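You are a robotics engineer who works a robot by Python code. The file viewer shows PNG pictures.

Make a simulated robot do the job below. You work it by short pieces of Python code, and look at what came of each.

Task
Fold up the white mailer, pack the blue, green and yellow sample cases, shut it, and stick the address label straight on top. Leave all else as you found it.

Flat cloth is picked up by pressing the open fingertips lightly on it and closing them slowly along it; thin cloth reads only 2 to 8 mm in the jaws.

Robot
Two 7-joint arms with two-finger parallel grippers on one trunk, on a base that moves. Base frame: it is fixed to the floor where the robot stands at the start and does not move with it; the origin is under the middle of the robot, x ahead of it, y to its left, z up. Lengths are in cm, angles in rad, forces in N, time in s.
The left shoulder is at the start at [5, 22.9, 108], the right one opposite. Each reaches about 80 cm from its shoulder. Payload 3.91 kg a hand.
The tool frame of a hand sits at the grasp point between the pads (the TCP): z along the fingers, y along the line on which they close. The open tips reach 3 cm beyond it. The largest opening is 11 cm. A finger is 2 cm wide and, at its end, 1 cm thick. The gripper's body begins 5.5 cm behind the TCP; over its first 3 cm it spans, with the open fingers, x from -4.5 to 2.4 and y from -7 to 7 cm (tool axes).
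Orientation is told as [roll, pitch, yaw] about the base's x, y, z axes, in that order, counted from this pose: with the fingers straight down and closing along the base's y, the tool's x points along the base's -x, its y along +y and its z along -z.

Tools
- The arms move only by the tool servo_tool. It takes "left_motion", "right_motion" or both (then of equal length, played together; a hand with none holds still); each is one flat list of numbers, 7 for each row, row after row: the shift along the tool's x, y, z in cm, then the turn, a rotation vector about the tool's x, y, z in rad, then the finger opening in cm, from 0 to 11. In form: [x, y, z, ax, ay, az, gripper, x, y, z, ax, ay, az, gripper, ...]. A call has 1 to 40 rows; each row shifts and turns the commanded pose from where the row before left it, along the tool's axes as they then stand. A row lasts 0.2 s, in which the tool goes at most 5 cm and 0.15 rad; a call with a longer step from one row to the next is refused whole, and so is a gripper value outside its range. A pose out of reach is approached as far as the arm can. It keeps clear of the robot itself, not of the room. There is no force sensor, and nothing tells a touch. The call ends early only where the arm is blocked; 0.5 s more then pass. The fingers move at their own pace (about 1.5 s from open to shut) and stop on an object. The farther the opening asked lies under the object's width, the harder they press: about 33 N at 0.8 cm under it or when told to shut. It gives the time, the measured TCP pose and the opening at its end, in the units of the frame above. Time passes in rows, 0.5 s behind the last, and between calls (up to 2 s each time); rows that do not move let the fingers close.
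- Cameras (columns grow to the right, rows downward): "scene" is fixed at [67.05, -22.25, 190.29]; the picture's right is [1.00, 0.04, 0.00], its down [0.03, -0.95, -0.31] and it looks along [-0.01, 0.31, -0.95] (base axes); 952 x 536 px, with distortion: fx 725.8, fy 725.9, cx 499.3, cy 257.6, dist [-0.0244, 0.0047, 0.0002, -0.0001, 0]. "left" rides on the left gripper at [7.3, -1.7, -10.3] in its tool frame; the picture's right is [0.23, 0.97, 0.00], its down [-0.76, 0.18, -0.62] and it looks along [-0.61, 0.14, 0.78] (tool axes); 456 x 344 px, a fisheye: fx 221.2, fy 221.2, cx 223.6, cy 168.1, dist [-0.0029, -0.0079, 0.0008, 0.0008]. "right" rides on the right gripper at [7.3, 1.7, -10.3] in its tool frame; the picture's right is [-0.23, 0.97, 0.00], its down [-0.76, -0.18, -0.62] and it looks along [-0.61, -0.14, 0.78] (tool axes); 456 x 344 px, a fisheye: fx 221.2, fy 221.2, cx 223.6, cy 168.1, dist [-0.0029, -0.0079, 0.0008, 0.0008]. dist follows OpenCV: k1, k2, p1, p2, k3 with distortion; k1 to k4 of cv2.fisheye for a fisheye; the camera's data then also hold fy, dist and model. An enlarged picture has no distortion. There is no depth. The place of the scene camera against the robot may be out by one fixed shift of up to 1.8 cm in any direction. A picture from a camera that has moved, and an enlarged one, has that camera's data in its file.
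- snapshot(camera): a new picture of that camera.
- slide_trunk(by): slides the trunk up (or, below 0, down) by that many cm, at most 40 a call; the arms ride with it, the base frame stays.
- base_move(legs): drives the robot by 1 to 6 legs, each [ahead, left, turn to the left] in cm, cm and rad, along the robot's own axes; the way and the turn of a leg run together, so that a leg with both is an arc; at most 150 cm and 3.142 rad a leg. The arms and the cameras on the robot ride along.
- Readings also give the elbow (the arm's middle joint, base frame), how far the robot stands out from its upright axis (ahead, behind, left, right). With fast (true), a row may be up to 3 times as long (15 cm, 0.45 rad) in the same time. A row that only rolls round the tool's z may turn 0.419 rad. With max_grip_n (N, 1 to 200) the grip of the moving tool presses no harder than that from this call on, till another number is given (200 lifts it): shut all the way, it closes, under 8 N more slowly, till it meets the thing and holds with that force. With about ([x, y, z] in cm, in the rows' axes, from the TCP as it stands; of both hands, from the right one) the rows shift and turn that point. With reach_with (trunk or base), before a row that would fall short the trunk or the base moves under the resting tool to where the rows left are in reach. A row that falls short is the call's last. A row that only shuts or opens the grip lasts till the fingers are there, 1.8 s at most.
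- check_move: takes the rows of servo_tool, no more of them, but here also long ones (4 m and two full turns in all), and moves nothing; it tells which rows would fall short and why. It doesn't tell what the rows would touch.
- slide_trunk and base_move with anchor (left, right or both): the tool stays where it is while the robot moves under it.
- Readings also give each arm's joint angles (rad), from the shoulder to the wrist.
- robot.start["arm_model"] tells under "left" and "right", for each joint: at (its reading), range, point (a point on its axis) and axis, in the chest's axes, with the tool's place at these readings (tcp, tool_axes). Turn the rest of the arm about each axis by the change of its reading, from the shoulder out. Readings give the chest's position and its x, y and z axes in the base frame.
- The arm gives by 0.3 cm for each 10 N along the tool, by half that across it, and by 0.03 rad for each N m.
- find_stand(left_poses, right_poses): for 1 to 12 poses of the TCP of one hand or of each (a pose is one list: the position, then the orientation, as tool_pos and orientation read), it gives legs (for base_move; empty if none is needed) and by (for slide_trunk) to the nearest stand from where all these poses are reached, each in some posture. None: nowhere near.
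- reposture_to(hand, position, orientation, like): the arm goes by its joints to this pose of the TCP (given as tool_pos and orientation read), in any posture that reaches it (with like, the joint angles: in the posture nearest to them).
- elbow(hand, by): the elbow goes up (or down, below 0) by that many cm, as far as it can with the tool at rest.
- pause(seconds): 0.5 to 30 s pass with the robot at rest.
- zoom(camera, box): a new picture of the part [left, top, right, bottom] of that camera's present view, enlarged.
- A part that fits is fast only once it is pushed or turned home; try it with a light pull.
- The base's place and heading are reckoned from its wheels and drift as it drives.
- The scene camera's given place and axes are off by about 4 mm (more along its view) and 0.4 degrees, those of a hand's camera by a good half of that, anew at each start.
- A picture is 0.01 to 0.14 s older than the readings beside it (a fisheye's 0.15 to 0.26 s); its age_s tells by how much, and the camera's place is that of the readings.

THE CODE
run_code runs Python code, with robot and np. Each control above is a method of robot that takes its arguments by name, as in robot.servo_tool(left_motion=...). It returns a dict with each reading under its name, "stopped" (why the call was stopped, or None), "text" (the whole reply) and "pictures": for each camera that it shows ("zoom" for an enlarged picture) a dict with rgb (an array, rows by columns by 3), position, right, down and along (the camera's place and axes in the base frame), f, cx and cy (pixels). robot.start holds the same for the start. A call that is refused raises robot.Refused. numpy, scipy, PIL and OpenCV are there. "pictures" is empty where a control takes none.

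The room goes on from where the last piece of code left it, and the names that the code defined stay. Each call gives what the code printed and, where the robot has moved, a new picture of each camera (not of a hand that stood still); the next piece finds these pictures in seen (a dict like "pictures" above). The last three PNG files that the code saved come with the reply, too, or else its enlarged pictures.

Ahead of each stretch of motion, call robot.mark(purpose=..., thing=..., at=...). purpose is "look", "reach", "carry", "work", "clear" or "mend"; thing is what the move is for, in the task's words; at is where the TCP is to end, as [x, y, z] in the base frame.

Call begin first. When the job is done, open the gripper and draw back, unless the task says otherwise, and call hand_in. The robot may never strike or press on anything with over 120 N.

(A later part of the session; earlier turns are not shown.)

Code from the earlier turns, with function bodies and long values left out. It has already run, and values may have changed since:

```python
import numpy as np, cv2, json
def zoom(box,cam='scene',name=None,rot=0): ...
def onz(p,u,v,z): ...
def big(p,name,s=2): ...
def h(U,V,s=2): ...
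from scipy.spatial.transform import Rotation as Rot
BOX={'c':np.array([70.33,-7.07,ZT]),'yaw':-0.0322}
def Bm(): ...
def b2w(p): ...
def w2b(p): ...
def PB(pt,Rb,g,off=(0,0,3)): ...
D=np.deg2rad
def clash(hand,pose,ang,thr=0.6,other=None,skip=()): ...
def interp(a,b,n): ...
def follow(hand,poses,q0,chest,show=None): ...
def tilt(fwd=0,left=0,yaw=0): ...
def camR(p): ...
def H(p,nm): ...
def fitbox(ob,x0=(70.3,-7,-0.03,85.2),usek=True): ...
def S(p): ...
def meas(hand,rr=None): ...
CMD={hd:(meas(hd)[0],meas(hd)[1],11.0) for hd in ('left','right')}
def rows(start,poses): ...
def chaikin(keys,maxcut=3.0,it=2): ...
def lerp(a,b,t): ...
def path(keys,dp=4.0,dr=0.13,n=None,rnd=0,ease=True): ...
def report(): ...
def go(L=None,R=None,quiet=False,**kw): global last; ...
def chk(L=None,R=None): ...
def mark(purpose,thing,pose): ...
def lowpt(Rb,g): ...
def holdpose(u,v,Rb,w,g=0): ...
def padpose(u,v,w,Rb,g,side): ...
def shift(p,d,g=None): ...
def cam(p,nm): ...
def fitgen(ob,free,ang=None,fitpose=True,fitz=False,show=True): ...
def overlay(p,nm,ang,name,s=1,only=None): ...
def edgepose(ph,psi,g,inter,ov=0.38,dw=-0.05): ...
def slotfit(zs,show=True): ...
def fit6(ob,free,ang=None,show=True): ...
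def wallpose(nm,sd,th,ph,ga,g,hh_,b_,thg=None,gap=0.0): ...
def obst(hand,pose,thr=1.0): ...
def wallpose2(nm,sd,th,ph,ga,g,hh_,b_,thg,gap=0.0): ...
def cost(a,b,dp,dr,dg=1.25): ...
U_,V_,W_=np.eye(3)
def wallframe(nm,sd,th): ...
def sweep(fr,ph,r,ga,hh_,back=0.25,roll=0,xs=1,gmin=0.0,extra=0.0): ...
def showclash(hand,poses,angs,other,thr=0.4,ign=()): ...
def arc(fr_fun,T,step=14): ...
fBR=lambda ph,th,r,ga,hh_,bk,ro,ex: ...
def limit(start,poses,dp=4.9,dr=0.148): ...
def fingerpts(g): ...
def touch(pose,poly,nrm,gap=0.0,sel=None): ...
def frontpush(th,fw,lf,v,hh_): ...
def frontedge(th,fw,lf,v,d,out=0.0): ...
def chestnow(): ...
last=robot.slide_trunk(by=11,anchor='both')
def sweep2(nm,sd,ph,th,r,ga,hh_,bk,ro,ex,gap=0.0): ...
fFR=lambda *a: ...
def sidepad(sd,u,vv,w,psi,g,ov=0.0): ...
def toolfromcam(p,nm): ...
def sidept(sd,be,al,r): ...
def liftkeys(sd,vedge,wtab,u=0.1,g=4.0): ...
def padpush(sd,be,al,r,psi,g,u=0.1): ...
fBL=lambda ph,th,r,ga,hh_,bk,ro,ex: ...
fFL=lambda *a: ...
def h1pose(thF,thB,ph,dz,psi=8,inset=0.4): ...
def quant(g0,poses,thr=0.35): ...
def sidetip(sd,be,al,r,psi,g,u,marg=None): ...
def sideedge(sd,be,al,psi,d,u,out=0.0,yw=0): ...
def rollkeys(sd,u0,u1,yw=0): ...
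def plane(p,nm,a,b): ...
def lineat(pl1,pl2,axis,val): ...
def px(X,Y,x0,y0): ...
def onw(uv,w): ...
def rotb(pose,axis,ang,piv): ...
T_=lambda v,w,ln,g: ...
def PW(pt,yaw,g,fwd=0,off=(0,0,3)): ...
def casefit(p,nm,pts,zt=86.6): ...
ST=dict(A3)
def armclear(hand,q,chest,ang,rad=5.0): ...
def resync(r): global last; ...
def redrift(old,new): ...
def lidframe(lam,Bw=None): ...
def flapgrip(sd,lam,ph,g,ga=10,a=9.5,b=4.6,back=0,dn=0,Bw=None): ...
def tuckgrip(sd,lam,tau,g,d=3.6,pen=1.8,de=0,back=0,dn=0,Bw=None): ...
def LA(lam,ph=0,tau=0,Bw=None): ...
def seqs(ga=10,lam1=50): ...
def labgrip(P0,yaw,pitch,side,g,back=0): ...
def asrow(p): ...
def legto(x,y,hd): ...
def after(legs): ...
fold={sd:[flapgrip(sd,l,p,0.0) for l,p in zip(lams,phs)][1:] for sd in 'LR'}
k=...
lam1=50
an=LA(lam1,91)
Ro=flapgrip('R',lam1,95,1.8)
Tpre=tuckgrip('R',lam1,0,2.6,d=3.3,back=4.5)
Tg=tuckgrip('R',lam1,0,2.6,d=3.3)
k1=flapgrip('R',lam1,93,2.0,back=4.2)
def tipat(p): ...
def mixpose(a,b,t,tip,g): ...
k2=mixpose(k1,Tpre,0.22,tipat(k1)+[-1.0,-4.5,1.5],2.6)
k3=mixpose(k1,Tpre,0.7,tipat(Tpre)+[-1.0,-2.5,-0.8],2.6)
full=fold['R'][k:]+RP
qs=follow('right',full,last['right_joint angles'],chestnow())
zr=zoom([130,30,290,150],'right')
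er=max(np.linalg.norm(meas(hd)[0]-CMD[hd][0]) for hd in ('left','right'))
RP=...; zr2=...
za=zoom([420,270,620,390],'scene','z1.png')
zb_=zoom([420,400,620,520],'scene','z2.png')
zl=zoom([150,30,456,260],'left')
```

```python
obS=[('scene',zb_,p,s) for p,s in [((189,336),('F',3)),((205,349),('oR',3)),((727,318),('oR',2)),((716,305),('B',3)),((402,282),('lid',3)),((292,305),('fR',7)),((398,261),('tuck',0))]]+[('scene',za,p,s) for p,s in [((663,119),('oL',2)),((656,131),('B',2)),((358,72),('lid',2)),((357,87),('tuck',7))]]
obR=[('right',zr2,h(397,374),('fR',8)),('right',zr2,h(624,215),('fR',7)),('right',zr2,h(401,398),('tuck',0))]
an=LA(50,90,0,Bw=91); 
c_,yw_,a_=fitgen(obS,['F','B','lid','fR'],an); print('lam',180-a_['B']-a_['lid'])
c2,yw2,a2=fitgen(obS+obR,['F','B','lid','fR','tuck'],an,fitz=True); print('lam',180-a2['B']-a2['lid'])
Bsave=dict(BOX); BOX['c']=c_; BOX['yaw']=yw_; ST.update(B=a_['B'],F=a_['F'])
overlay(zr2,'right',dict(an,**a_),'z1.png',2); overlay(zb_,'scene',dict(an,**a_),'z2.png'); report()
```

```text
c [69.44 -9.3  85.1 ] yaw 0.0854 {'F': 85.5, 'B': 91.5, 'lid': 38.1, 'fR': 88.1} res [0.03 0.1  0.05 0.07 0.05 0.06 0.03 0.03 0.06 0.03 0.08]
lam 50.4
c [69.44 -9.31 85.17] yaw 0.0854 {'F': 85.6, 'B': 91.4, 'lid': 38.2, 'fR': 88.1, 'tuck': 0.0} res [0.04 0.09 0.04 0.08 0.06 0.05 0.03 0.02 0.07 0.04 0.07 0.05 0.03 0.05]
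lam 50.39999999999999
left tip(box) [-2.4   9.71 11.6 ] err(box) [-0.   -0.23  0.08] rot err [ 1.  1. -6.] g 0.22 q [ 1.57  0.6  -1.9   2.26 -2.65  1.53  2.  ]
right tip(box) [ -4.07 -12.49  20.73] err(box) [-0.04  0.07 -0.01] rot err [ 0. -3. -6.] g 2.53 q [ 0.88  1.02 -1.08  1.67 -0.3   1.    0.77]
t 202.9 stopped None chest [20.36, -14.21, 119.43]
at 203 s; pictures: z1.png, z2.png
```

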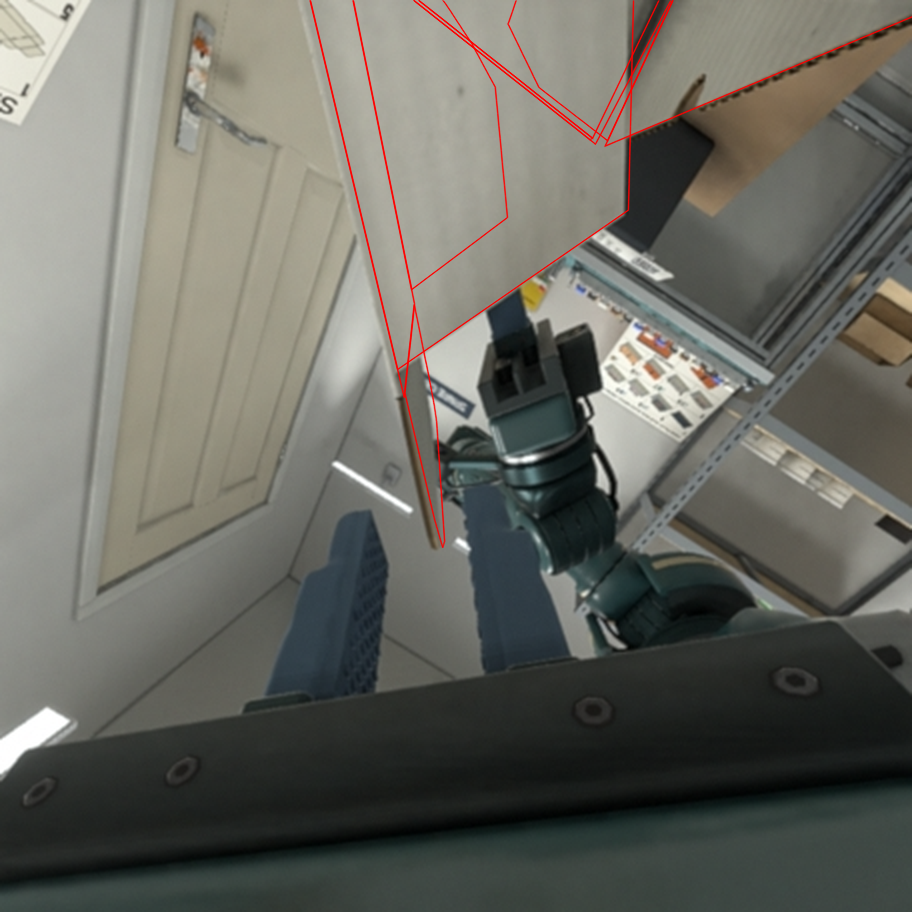

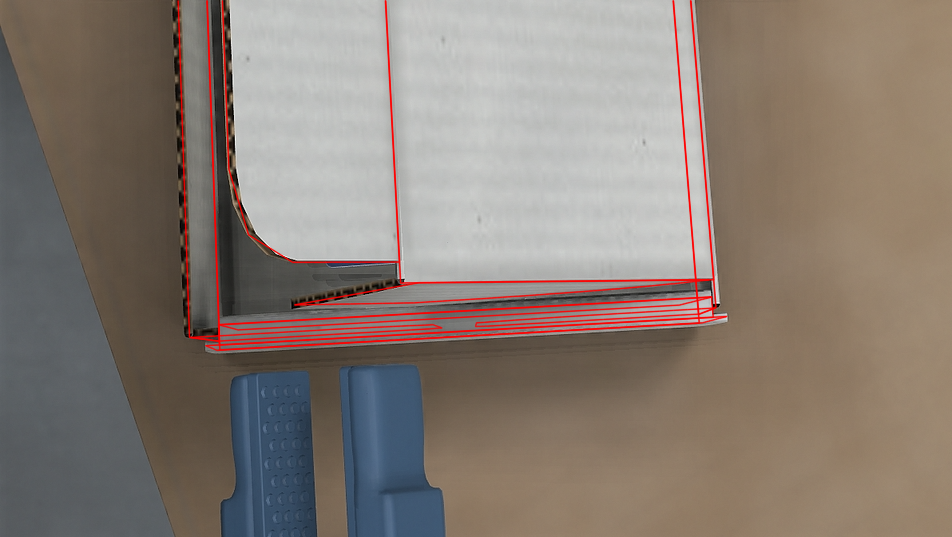

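```python
lam1=50.4; dT=3.7
Tg=tuckgrip('R',lam1,0,2.6,d=dT)
Rin=[lerp(CMD['right'],Tg,0.4),lerp(CMD['right'],Tg,0.85),Tg,Tg[:2]+(0.0,),Tg[:2]+(0.0,),Tg[:2]+(0.0,)]
taus=[3,9,16,23,30,37,44,51,58,65,72,79,86,92,97,100,101,101]
lamT=[lam1-t/101*18 for t in taus[:-3]]+[30.3,28.5,27.8]
sh=lambda l: np.array([np.cos(D(l)),0,-np.sin(D(l))])*0.0
RT=[tuckgrip('R',l,t,0.0,d=dT) for l,t in zip(lamT,taus)]
RT=[shift(p,(0.5*min(1,max(0,(t-60)/40)),0,0)) for p,t in zip(RT,taus)]
L0=CMD['left']
Lo=flapgrip('L',lam1,95,1.8); Lb=flapgrip('L',lam1,93,2.0,back=4.5)
Lw=PB((-3.6,4.0,16.0),tilt(20,3,170),0)
k2=mixpose(Lb,Lw,0.15,tipat(Lb)+[-1.2,4.0,1.8],2.0); k3=mixpose(Lb,Lw,0.6,(-5,13.5,19.5),0)
LP=[Lo,Lo]+limit(Lo,path([Lo,Lb,k2,k3,Lw],dp=2.2,dr=0.1,rnd=1,n=19))
RPt=[Tg[:2]+(0.0,)]*4+RT; ang=[LA(lam1,88,0)]*4+[LA(l,88,t) for l,t in zip(lamT,taus)]
n=max(len(LP),len(RPt)); LP=[*LP,*[LP[-1]]*(n-len(LP))]; print(len(LP),len(RPt))
for l_,r_,a_ in zip(LP,RPt,ang): print('%.0f %.0f'%(180-a_['B']-a_['lid'],a_['tuck']),tipat(l_),clash('left',l_,a_,thr=0.9,other=r_),clash('right',r_[:2]+(0.22,),a_,thr=0.6,skip=('tuck',)))
chk([L0]*len(Rin)+LP,limit(CMD['right'],Rin+RPt))
print(len(limit(CMD['right'],Rin+RPt)),len(Rin+RPt))
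```

```text
22 22
50 0 [-2.34 10.12 11.58] [('tip-', 'fL', 0.07), ('root-', 'fL', 0.34)] []
50 0 [-2.34 10.12 11.58] [('tip-', 'fL', 0.07), ('root-', 'fL', 0.34)] []
50 0 [-2.93 10.14 12.08] [('tip-', 'fL', 0.13)] []
50 0 [-3.92 10.17 12.91] [('tip-', 'fL', 0.22)] []
50 3 [-4.88 10.33 13.75] [] []
49 9 [-5.72 10.83 14.55] [] []
48 16 [-6.24 11.79 15.18] [] []
46 23 [-6.56 12.9  15.71] [] []
45 30 [-6.61 13.74 16.47] [] []
44 37 [-6.32 13.95 17.28] [] []
43 44 [-5.88 13.82 18.04] [] []
41 51 [-5.42 13.51 18.69] [] []
40 58 [-4.99 12.8  19.05] [] []
39 65 [-4.71 11.57 18.78] [] []
38 72 [-4.53 10.37 18.34] [] []
36 79 [-4.35  9.16 17.89] [] [('root+', 'fR', 0.54)]
35 86 [-4.18  7.96 17.45] [] [('tip+', 'fR', 0.41), ('root+', 'fR', 0.3)]
34 92 [-4.    6.76 17.01] [] [('tip+', 'fR', 0.06), ('root+', 'fR', 0.26)]
33 97 [-3.83  5.56 16.57] [] [('tip+', 'fR', -0.25), ('root+', 'fR', 0.24)]
30 100 [-3.68  4.54 16.2 ] [] [('tip+', 'fR', -0.37), ('root+', 'fR', 0.24)]
28 101 [-3.6  4.  16. ] [] [('tip+', 'fR', -0.43), ('root+', 'fR', 0.24)]
28 101 [-3.6  4.  16. ] [] [('tip+', 'fR', -0.43), ('root+', 'fR', 0.24)]
left 28 every row is in reach
right 28 every row is in reach
28 28
at 203 s; pictures: scene
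```

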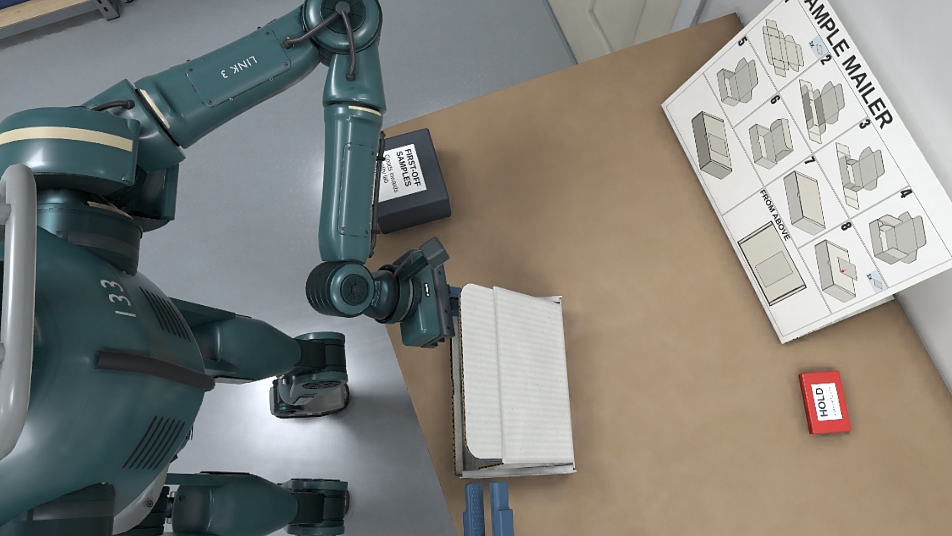

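```python
Tg=tuckgrip('R',lam1,0,2.6,d=dT,pen=1.7)
Rin=[lerp(CMD['right'],Tg,0.4),lerp(CMD['right'],Tg,0.85),Tg]+[Tg[:2]+(0.0,)]*3
RT=[shift(tuckgrip('R',l,t,0.0,d=dT,pen=1.7),(0.5*min(1,max(0,(t-60)/40)),0,0)) for l,t in zip(lamT,taus)]
mark('reach','white mailer: tuck flap of the lid',Tg)
r=go(None,Rin)
if last['right_width']<0.35:
    mark('work','white mailer: fold the tuck flap',RT[-1])
    r=go(LP,[Rin[-1]]*4+RT)
zb_=zoom([420,400,620,520],'scene','z2.png')
zr=zoom([120,20,340,200],'right'); big(zr,'z1.png',2)
zl=zoom([60,20,400,260],'left'); big(zl,'z3.png',2)
```

```text
left tip(box) [-2.39  9.72 11.6 ] err(box) [ 0.01 -0.22  0.08] rot err [ 1.  1. -6.] g 0.22 q [ 1.57  0.6  -1.9   2.26 -2.64  1.53  2.  ]
right tip(box) [-4.32 -8.27 21.17] err(box) [0.   0.03 0.02] rot err [0. 0. 4.] g 0.16 q [ 0.91  0.96 -1.11  1.73 -0.34  0.89  0.82]
t 205.0 stopped None chest [20.36, -14.21, 119.43]
left tip(box) [-3.73  3.9  16.05] err(box) [-0.14 -0.1   0.04] rot err [ 2. -2. -4.] g 0.0 q [ 1.78  0.47 -1.72  1.96 -1.77  1.37  1.35]
right tip(box) [-6.07 -8.26 10.46] err(box) [0.01 0.04 0.1 ] rot err [-3.  4. -3.] g 0.16 q [ 0.41  0.72 -0.66  1.59 -0.74  1.07 -1.32]
t 209.8 stopped None chest [20.36, -14.21, 119.5]
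at 210 s; pictures: scene, right, left, z2.png, z1.png, z3.png
```

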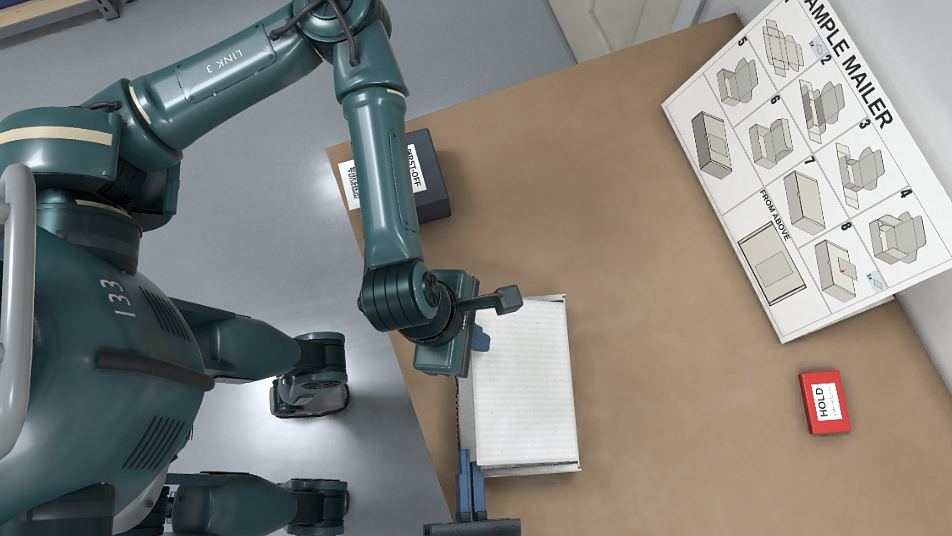

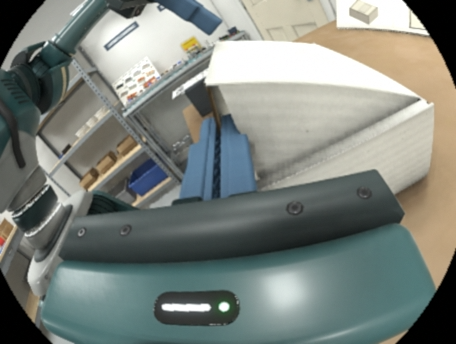

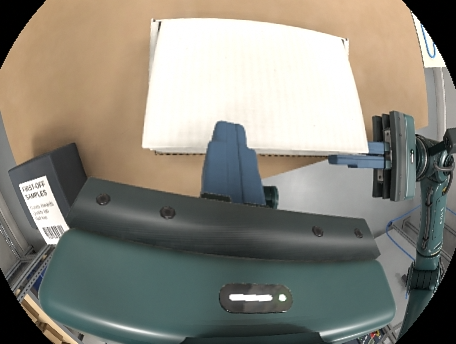

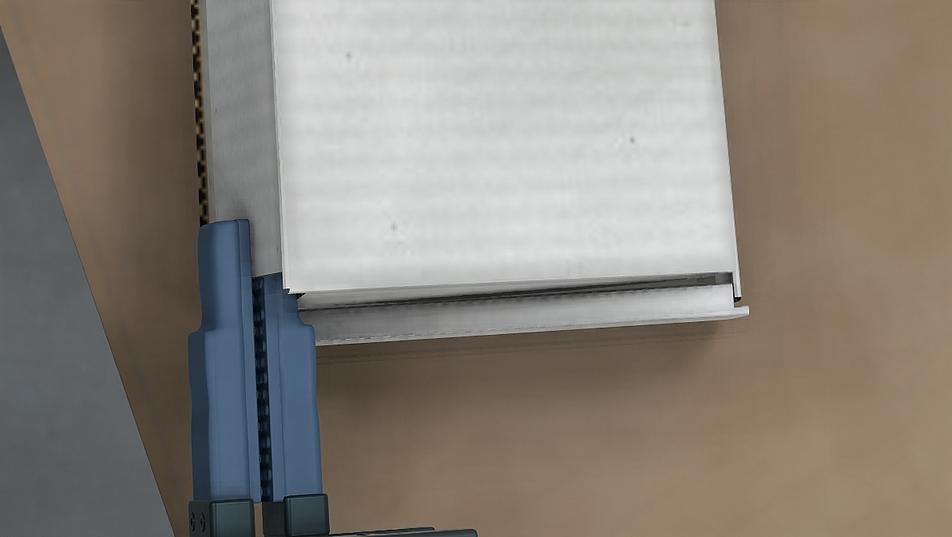

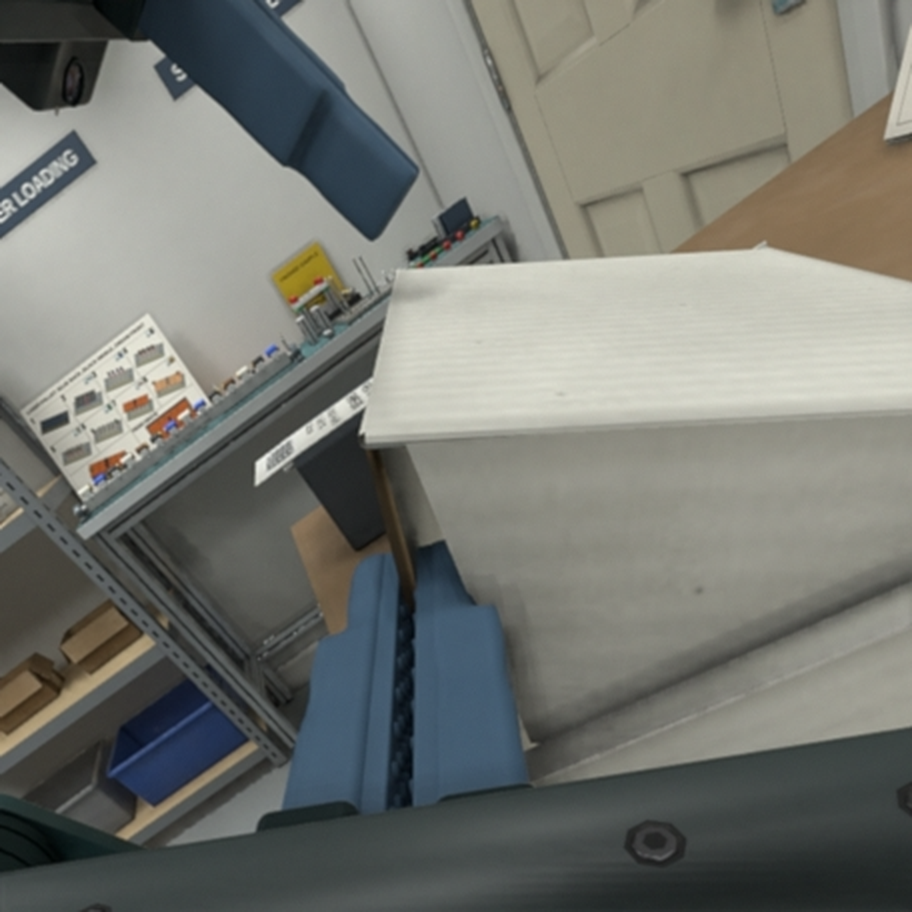

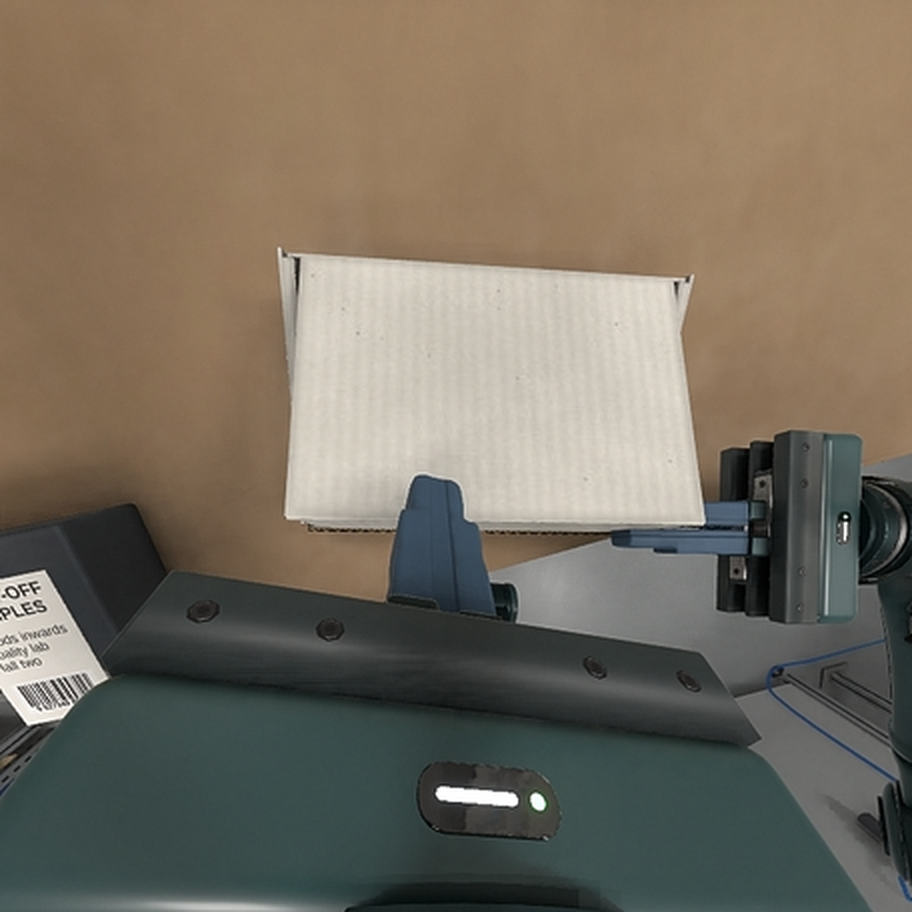

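```python
zz=zoom([445,380,505,450],'scene','z1.png')
zl2=zoom([140,135,215,175],'left'); big(zl2,'z2.png',2)
zr2=zoom([170,60,300,190],'right'); big(zr2,'z3.png',2)
obS=[('scene',zb_,p,s) for p,s in [((749,311),('oR',2)),((738,298),('B',3)),((288,290),('lid',3))]]
obL=[('left',zl,h(*p),s) for p,s in [((279,249),('oL',2)),((692,276),('oR',2)),((285,517),('lid',2)),((704,524),('lid',3))]]
an=LA(27.8,89,101); c_,yw_,a_=fitgen(obS+obL,['B','lid'],an); print('lam',180-a_['B']-a_['lid'])
Bprev=dict(BOX); BOX['c']=c_; BOX['yaw']=yw_
print('wall top inner edge',[w2b(onz(S(zb_),*p,92.28)) for p in [(203,20),(209,200)]])
m=meas('right'); tp=m[0]+3*m[1][:,2]-m[1][:,0]*(6.43-dT); print('tuck tip by the hand',w2b(tp))
```

```text
c [69.85 -9.05 85.1 ] yaw 0.0960 {'B': 91.8, 'lid': 60.2} res [0.22 0.17 0.07 0.18 0.1  0.18 0.17]
lam 28.0
wall top inner edge [array([-7.7 , -2.45,  7.18]), array([-7.77, -7.64,  7.18])]
tuck tip by the hand [-7.38 -8.41  7.85]
at 210 s; pictures: z1.png, z2.png, z3.png
```

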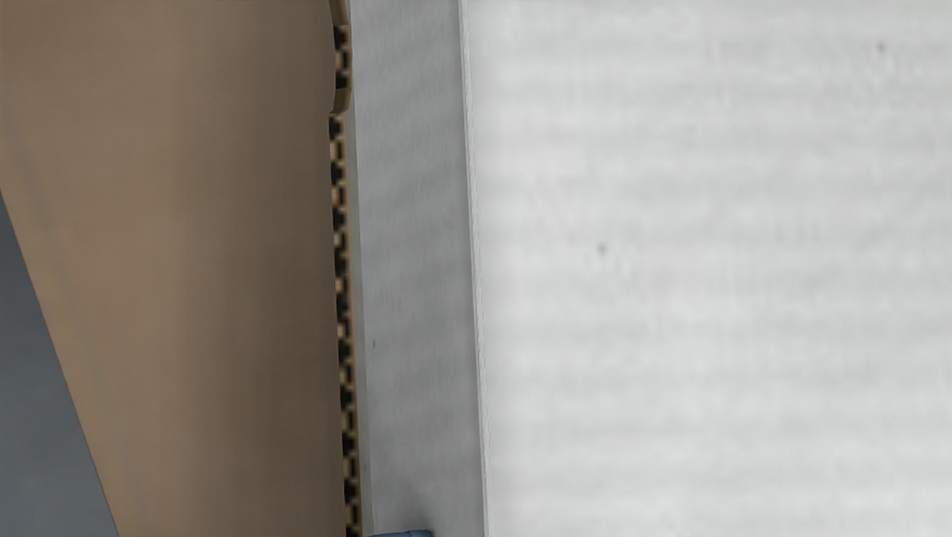

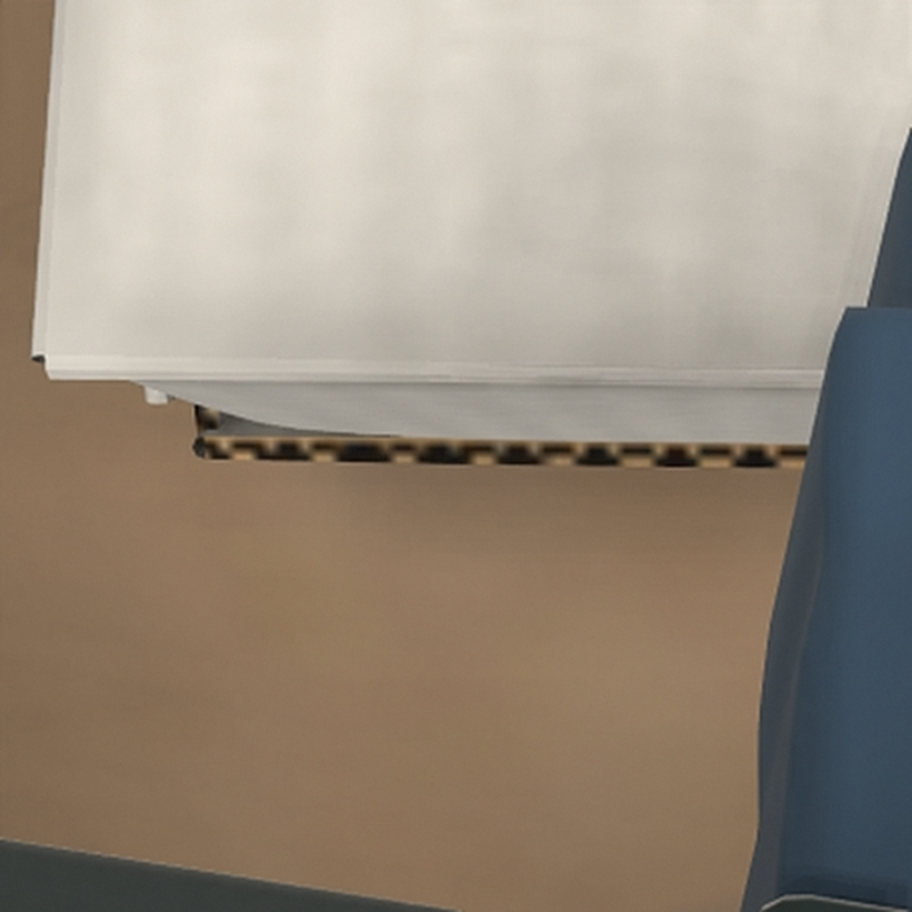

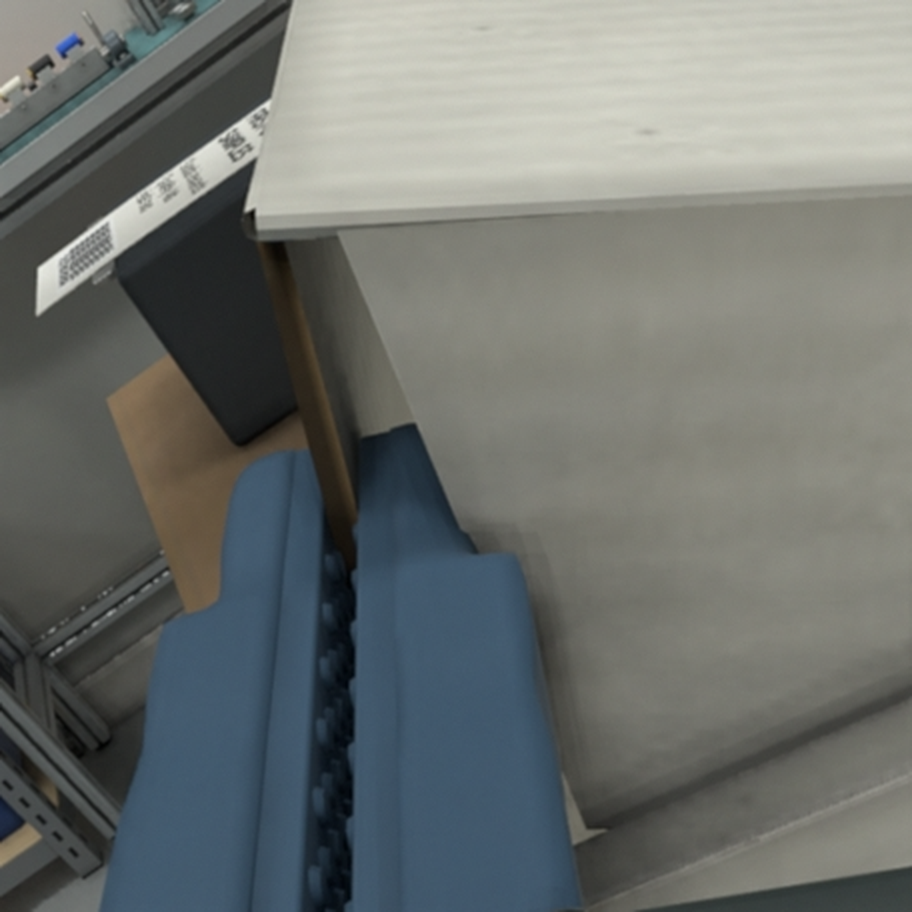

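```python
ST.update(B=91.7,F=86.5)
m=meas('right'); Rn=tuckgrip('R',28.0,101,0.0,d=dT,pen=1.7); off=Bm().T@(CMD['right'][0]-Rn[0]); print('offset',off, np.degrees(Rot.from_matrix(CMD['right'][1]@Rn[1].T).as_rotvec()))
O,_,_=lidframe(28)
def lidrot(p,dl): return rotb(p,(0,1,0),-dl,O)
R0_=CMD['right']
RP=[lidrot(R0_,dl) for dl in (1.2,2.6,4.0,5.3,6.2,6.6,6.6,6.6)]
def lidpt(lam,a,v,up=0.1): O,h2,n2=lidframe(lam); return O+a*h2+v*V_-up*n2
RLd=CMD['left'][1]
def lidpress(lam,deep=0.0,a=11.8,v=4.0):
    P_=PB(lidpt(lam,a,v),Bm().T@RLd,0); _,_,n2=lidframe(lam); nw=-Bm()@n2
    F_=fingerpts(0)@RLd.T+P_[0]; dmin=((F_-b2w(lidpt(lam,a,v)))@nw).min()
    return (P_[0]-nw*(dmin+deep),RLd,0)
Lc=lidpress(21.4,0.1); L0=CMD['left']
LP=[lerp(L0,Lc,t) for t in (0.08,0.22,0.4,0.58,0.75,0.88,0.96,1.0)]
for l_,r_,dl in zip(LP,RP,(1.2,2.6,4.0,5.3,6.2,6.6,6.6,6.6)):
    a_=LA(28-dl,89,101); print(tipat(l_),clash('left',l_,a_,thr=0.5,other=r_),tipat(r_),clash('right',r_[:2]+(0.2,),a_,thr=0.6,skip=('tuck','fR')))
mark('work','white mailer: put the tuck inside the front wall',RP[-1])
r=go(LP,RP)
zz=zoom([440,370,520,480],'scene','z1.png')
zl2=zoom([110,110,330,200],'left'); big(zl2,'z2.png',2)
zr2=zoom([150,40,340,200],'right'); big(zr2,'z3.png',2)
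```

```text
offset [-0.04 -0.15 -0.05] [ 0.02 -0.2  -0.61]
[-3.95  3.84 15.69] [] [-6.67 -8.45 10.08] []
[-3.88  3.86 15.15] [] [-6.74 -8.45  9.73] []
[-3.8   3.89 14.46] [] [-6.8  -8.45  9.39] []
[-3.71  3.93 13.76] [] [-6.84 -8.45  9.07] [('tip+', 'oR', 0.57), ('root+', 'oR', 0.4), ('tip+', 'sR', 0.51), ('root+', 'sR', 0.4), ('tip+', 'iR', 0.51), ('root+', 'iR', 0.47)]
[-3.63  3.96 13.1 ] [] [-6.87 -8.45  8.85] [('root+', 'eFR', 0.56), ('tip+', 'oR', 0.4), ('root+', 'oR', 0.21), ('root-', 'oR', 0.53), ('tip+', 'sR', 0.3), ('root+', 'sR', 0.2), ('tip-', 'sR', 0.51), ('root-', 'sR', 0.51), ('tip+', 'iR', 0.3), ('root+', 'iR', 0.3), ('tip-', 'iR', 0.51), ('root-', 'iR', 0.56)]
[-3.57  3.98 12.6 ] [('tip+', 'lid', 0.29), ('tip-', 'lid', 0.36)] [-6.88 -8.45  8.76] [('tip+', 'eFR', 0.57), ('root+', 'eFR', 0.47), ('tip+', 'oR', 0.33), ('root+', 'oR', 0.12), ('tip-', 'oR', 0.52), ('root-', 'oR', 0.43), ('tip+', 'sR', 0.21), ('root+', 'sR', 0.12), ('tip-', 'sR', 0.41), ('root-', 'sR', 0.41), ('tip+', 'iR', 0.21), ('root+', 'iR', 0.24), ('tip-', 'iR', 0.41), ('root-', 'iR', 0.47)]
[-3.53  3.99 12.29] [('tip+', 'lid', 0.03), ('tip-', 'lid', 0.11)] [-6.88 -8.45  8.76] [('tip+', 'eFR', 0.57), ('root+', 'eFR', 0.47), ('tip+', 'oR', 0.33), ('root+', 'oR', 0.12), ('tip-', 'oR', 0.52), ('root-', 'oR', 0.43), ('tip+', 'sR', 0.21), ('root+', 'sR', 0.12), ('tip-', 'sR', 0.41), ('root-', 'sR', 0.41), ('tip+', 'iR', 0.21), ('root+', 'iR', 0.24), ('tip-', 'iR', 0.41), ('root-', 'iR', 0.47)]
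[-3.51  4.   12.14] [('tip+', 'lid', -0.08), ('tip-', 'lid', -0.01)] [-6.88 -8.45  8.76] [('tip+', 'eFR', 0.57), ('root+', 'eFR', 0.47), ('tip+', 'oR', 0.33), ('root+', 'oR', 0.12), ('tip-', 'oR', 0.52), ('root-', 'oR', 0.43), ('tip+', 'sR', 0.21), ('root+', 'sR', 0.12), ('tip-', 'sR', 0.41), ('root-', 'sR', 0.41), ('tip+', 'iR', 0.21), ('root+', 'iR', 0.24), ('tip-', 'iR', 0.41), ('root-', 'iR', 0.47)]
left tip(box) [-3.5   3.95 12.34] err(box) [-0.01 -0.06  0.2 ] rot err [ 3. -7. -1.] g 0.0 q [ 1.73  0.46 -1.78  1.94 -1.85  1.31  1.36]
right tip(box) [-6.87 -8.36  8.66] err(box) [ 0.01  0.09 -0.08] rot err [-5.  7.  2.] g 0.16 q [ 0.39  0.7  -0.64  1.56 -0.76  1.1  -1.45]
t 211.9 stopped None chest [20.42, -14.21, 119.41]
at 212 s; pictures: scene, right, left, z1.png, z2.png, z3.png
```

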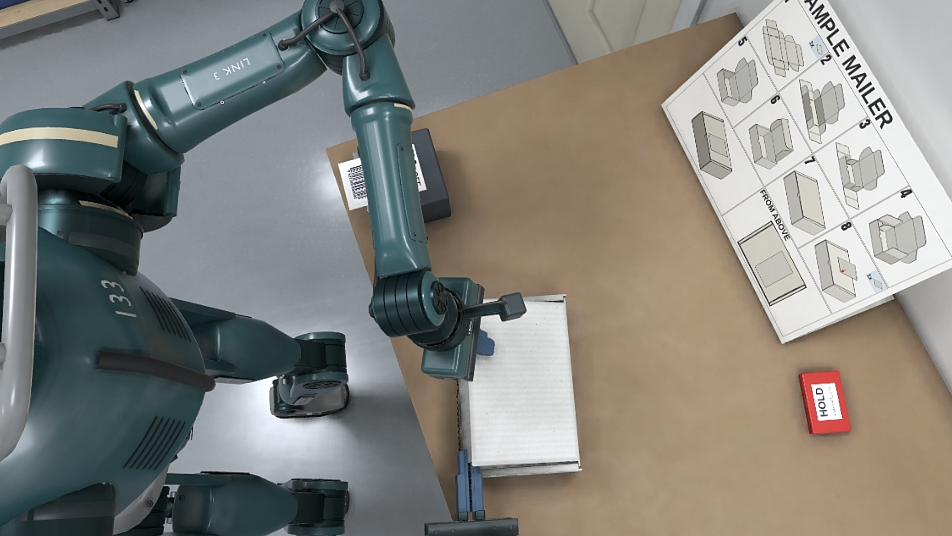

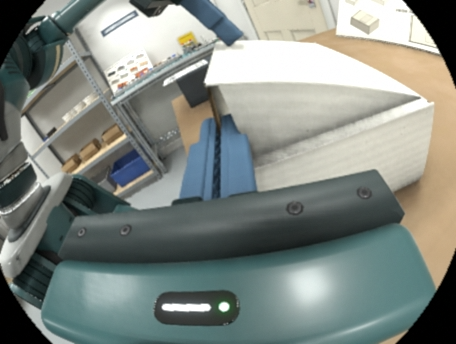

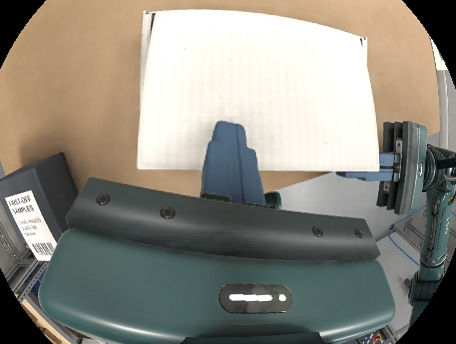

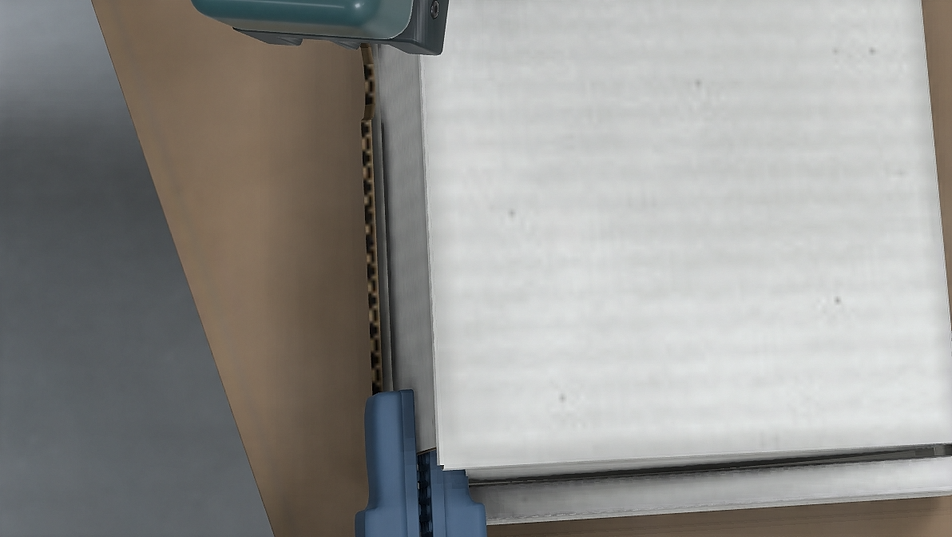

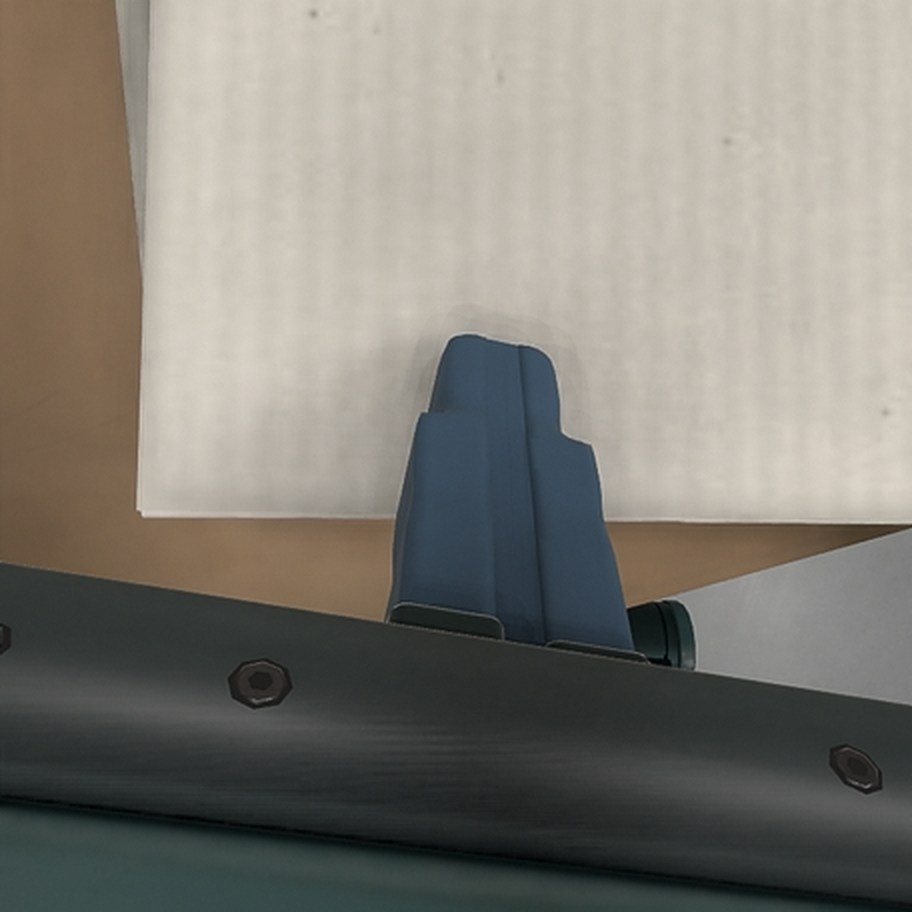

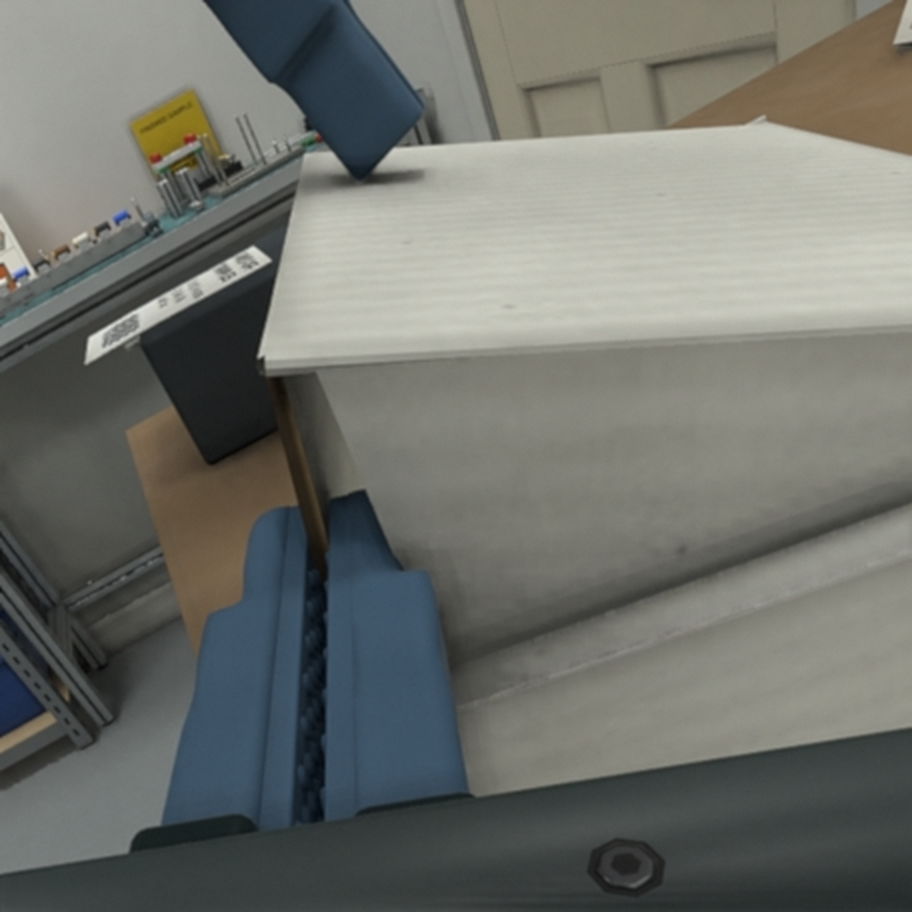

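```python
R0_=CMD['right']; yR=R0_[1][:,1]; zR=R0_[1][:,2]
Ro=(R0_[0]-0.66*yR+[0,0,0.12],R0_[1],1.2)
RP=[(R0_[0]-0.4*yR+[0,0,0.05],R0_[1],1.2),Ro,(Ro[0]-1.0*zR,Ro[1],1.2),(Ro[0]-3.0*zR+[0,0,0.1],Ro[1],1.2),(Ro[0]-5.0*zR+[0,0,0.5],Ro[1],1.2),(Ro[0]-6.0*zR+[0,0,1.2],Ro[1],1.2)]
L0=CMD['left']
LP=[L0]*4+[lidpress(l,0.12) for l in (20.5,17.5,14,10.5,7,4,1.5,-0.5,-2.0)]+[lidpress(-2.2,0.45),lidpress(-2.2,0.6)]
print([tipat(p).round(1).tolist() for p in LP[3:]])
mark('work','white mailer: press the lid shut',LP[-1])
r=go(LP,RP)
zz=zoom([420,270,660,500],'scene','z1.png')
zr2=zoom([100,20,456,220],'right'); big(zr2,'z3.png',2)
zl2=zoom([60,0,420,220],'left'); big(zl2,'z2.png',2)
```

```text
[[-3.5, 4.0, 12.1], [-3.6, 4.0, 11.9], [-3.8, 4.0, 11.3], [-4.1, 4.0, 10.6], [-4.3, 4.0, 9.8], [-4.4, 4.0, 9.1], [-4.5, 4.0, 8.4], [-4.6, 4.0, 7.8], [-4.6, 4.0, 7.4], [-4.6, 4.0, 7.1], [-4.6, 4.0, 6.7], [-4.6, 4.0, 6.5]]
time: 215.3
left_tool_pos: [64.38, -5.85, 98.05]
left_orientation: [0.006, 0.398, 3.053]
left_width: 0.01
left_joint angles: [1.67, 0.464, -1.805, 1.983, -1.965, 1.281, 1.431]
left_elbow: [50.77, 23.67, 121.63]
right_tool_pos: [63.73, -27.06, 95.07]
right_orientation: [-1.415, 1.4, -2.91]
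right_width: 1.22
right_joint angles: [0.335, 0.826, -0.555, 1.574, -0.693, 1.192, -1.48]
right_elbow: [37.77, -57.71, 99.23]
left joints allow a turn about the tool's z of: [4.538, -2.094]
right joints allow a turn about the tool's z of: [5.411, -1.745]
trunk travel left (down, up): [-41.4, 8.9]
robot x, y, heading: [20.48, -13.92, 0.083]
stands out: [49.6, 29.5, 41.2, 52.2]
chest position: [20.39, -14.3, 119.35]
chest axes: [[0.9962, 0.0869, 0.0006], [-0.0869, 0.9962, 0.0001], [-0.0006, -0.0002, 1.0]]
stopped in row 15 (left hand): the arm was blocked; the commanded pose is now the measured one
left tip(box) [-4.    3.48 10.18] err(box) [ 0.45 -0.45  3.6 ] rot err [-20. -44.  -4.] g 0.01 q [ 1.67  0.46 -1.8   1.98 -1.97  1.28  1.43]
right tip(box) [ -7.76 -14.34   9.89] err(box) [-0.19  0.1  -0.21] rot err [-27. -11.  -7.] g 1.22 q [ 0.34  0.83 -0.56  1.57 -0.69  1.19 -1.48]
t 215.3 stopped stopped in row 15 (left hand): the arm was blocked; the commanded pose is now the measured one chest [20.39, -14.3, 119.35]
at 215 s; pictures: scene, right, left, z1.png, z3.png, z2.png
```

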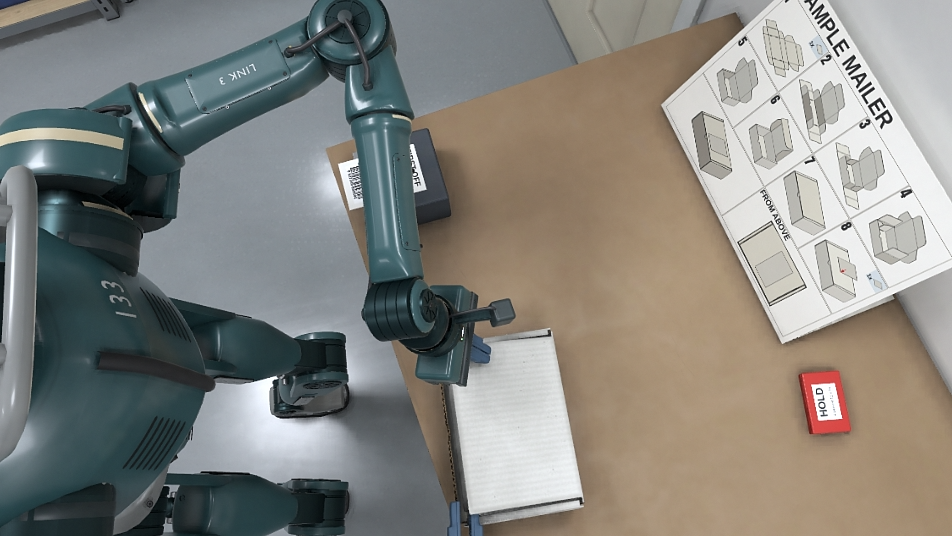

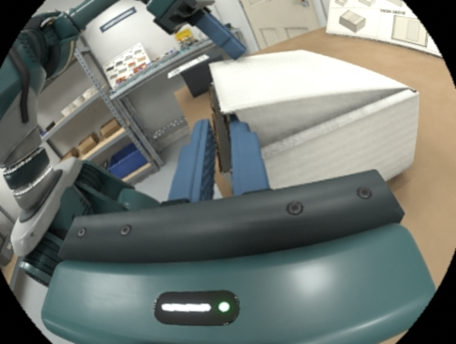

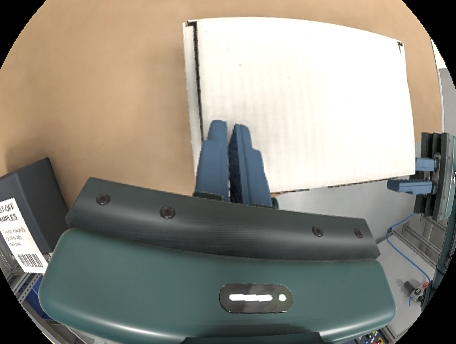

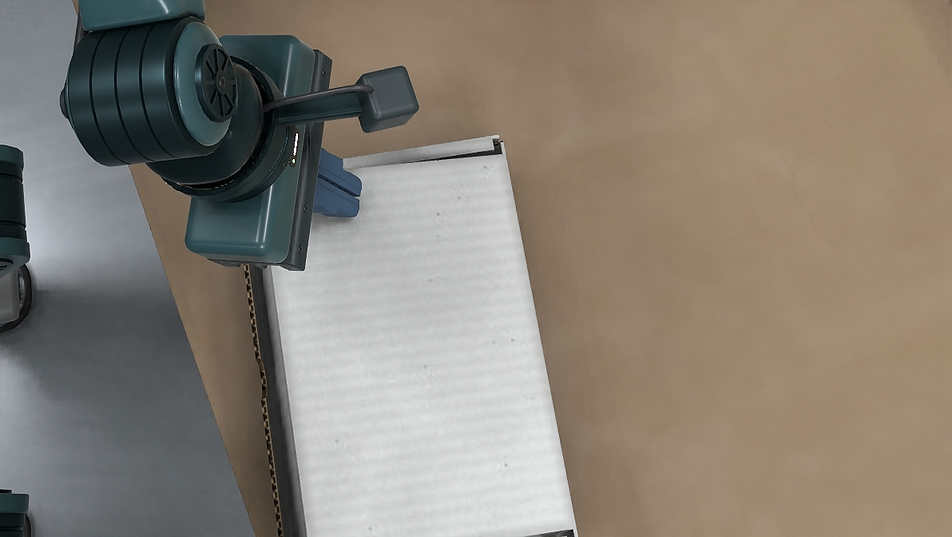

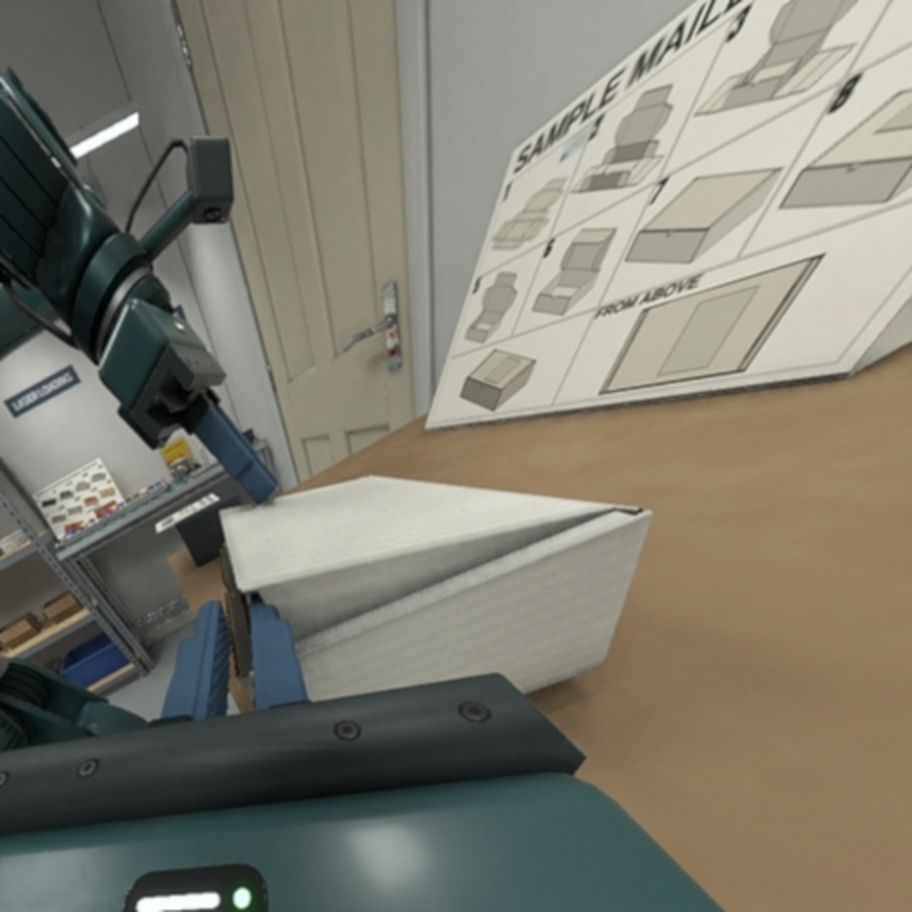

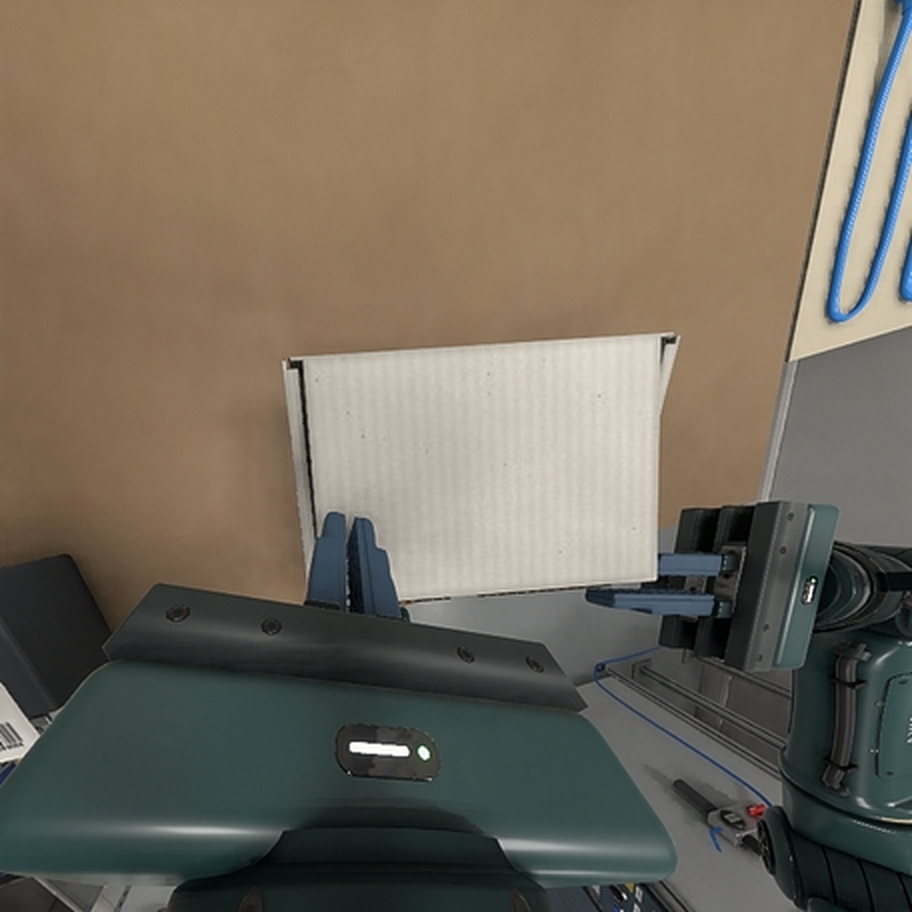

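```python
r_=robot.snapshot(camera='left'); print(r_['text'][:900])
zr2=zoom([170,60,310,200],'right'); big(zr2,'z3.png',2)
za=zoom([420,310,620,430],'scene','z1.png')
zb_=zoom([420,430,620,536],'scene','z2.png')
```

```text
taken
at 215 s; pictures: z3.png, z1.png, z2.png
```

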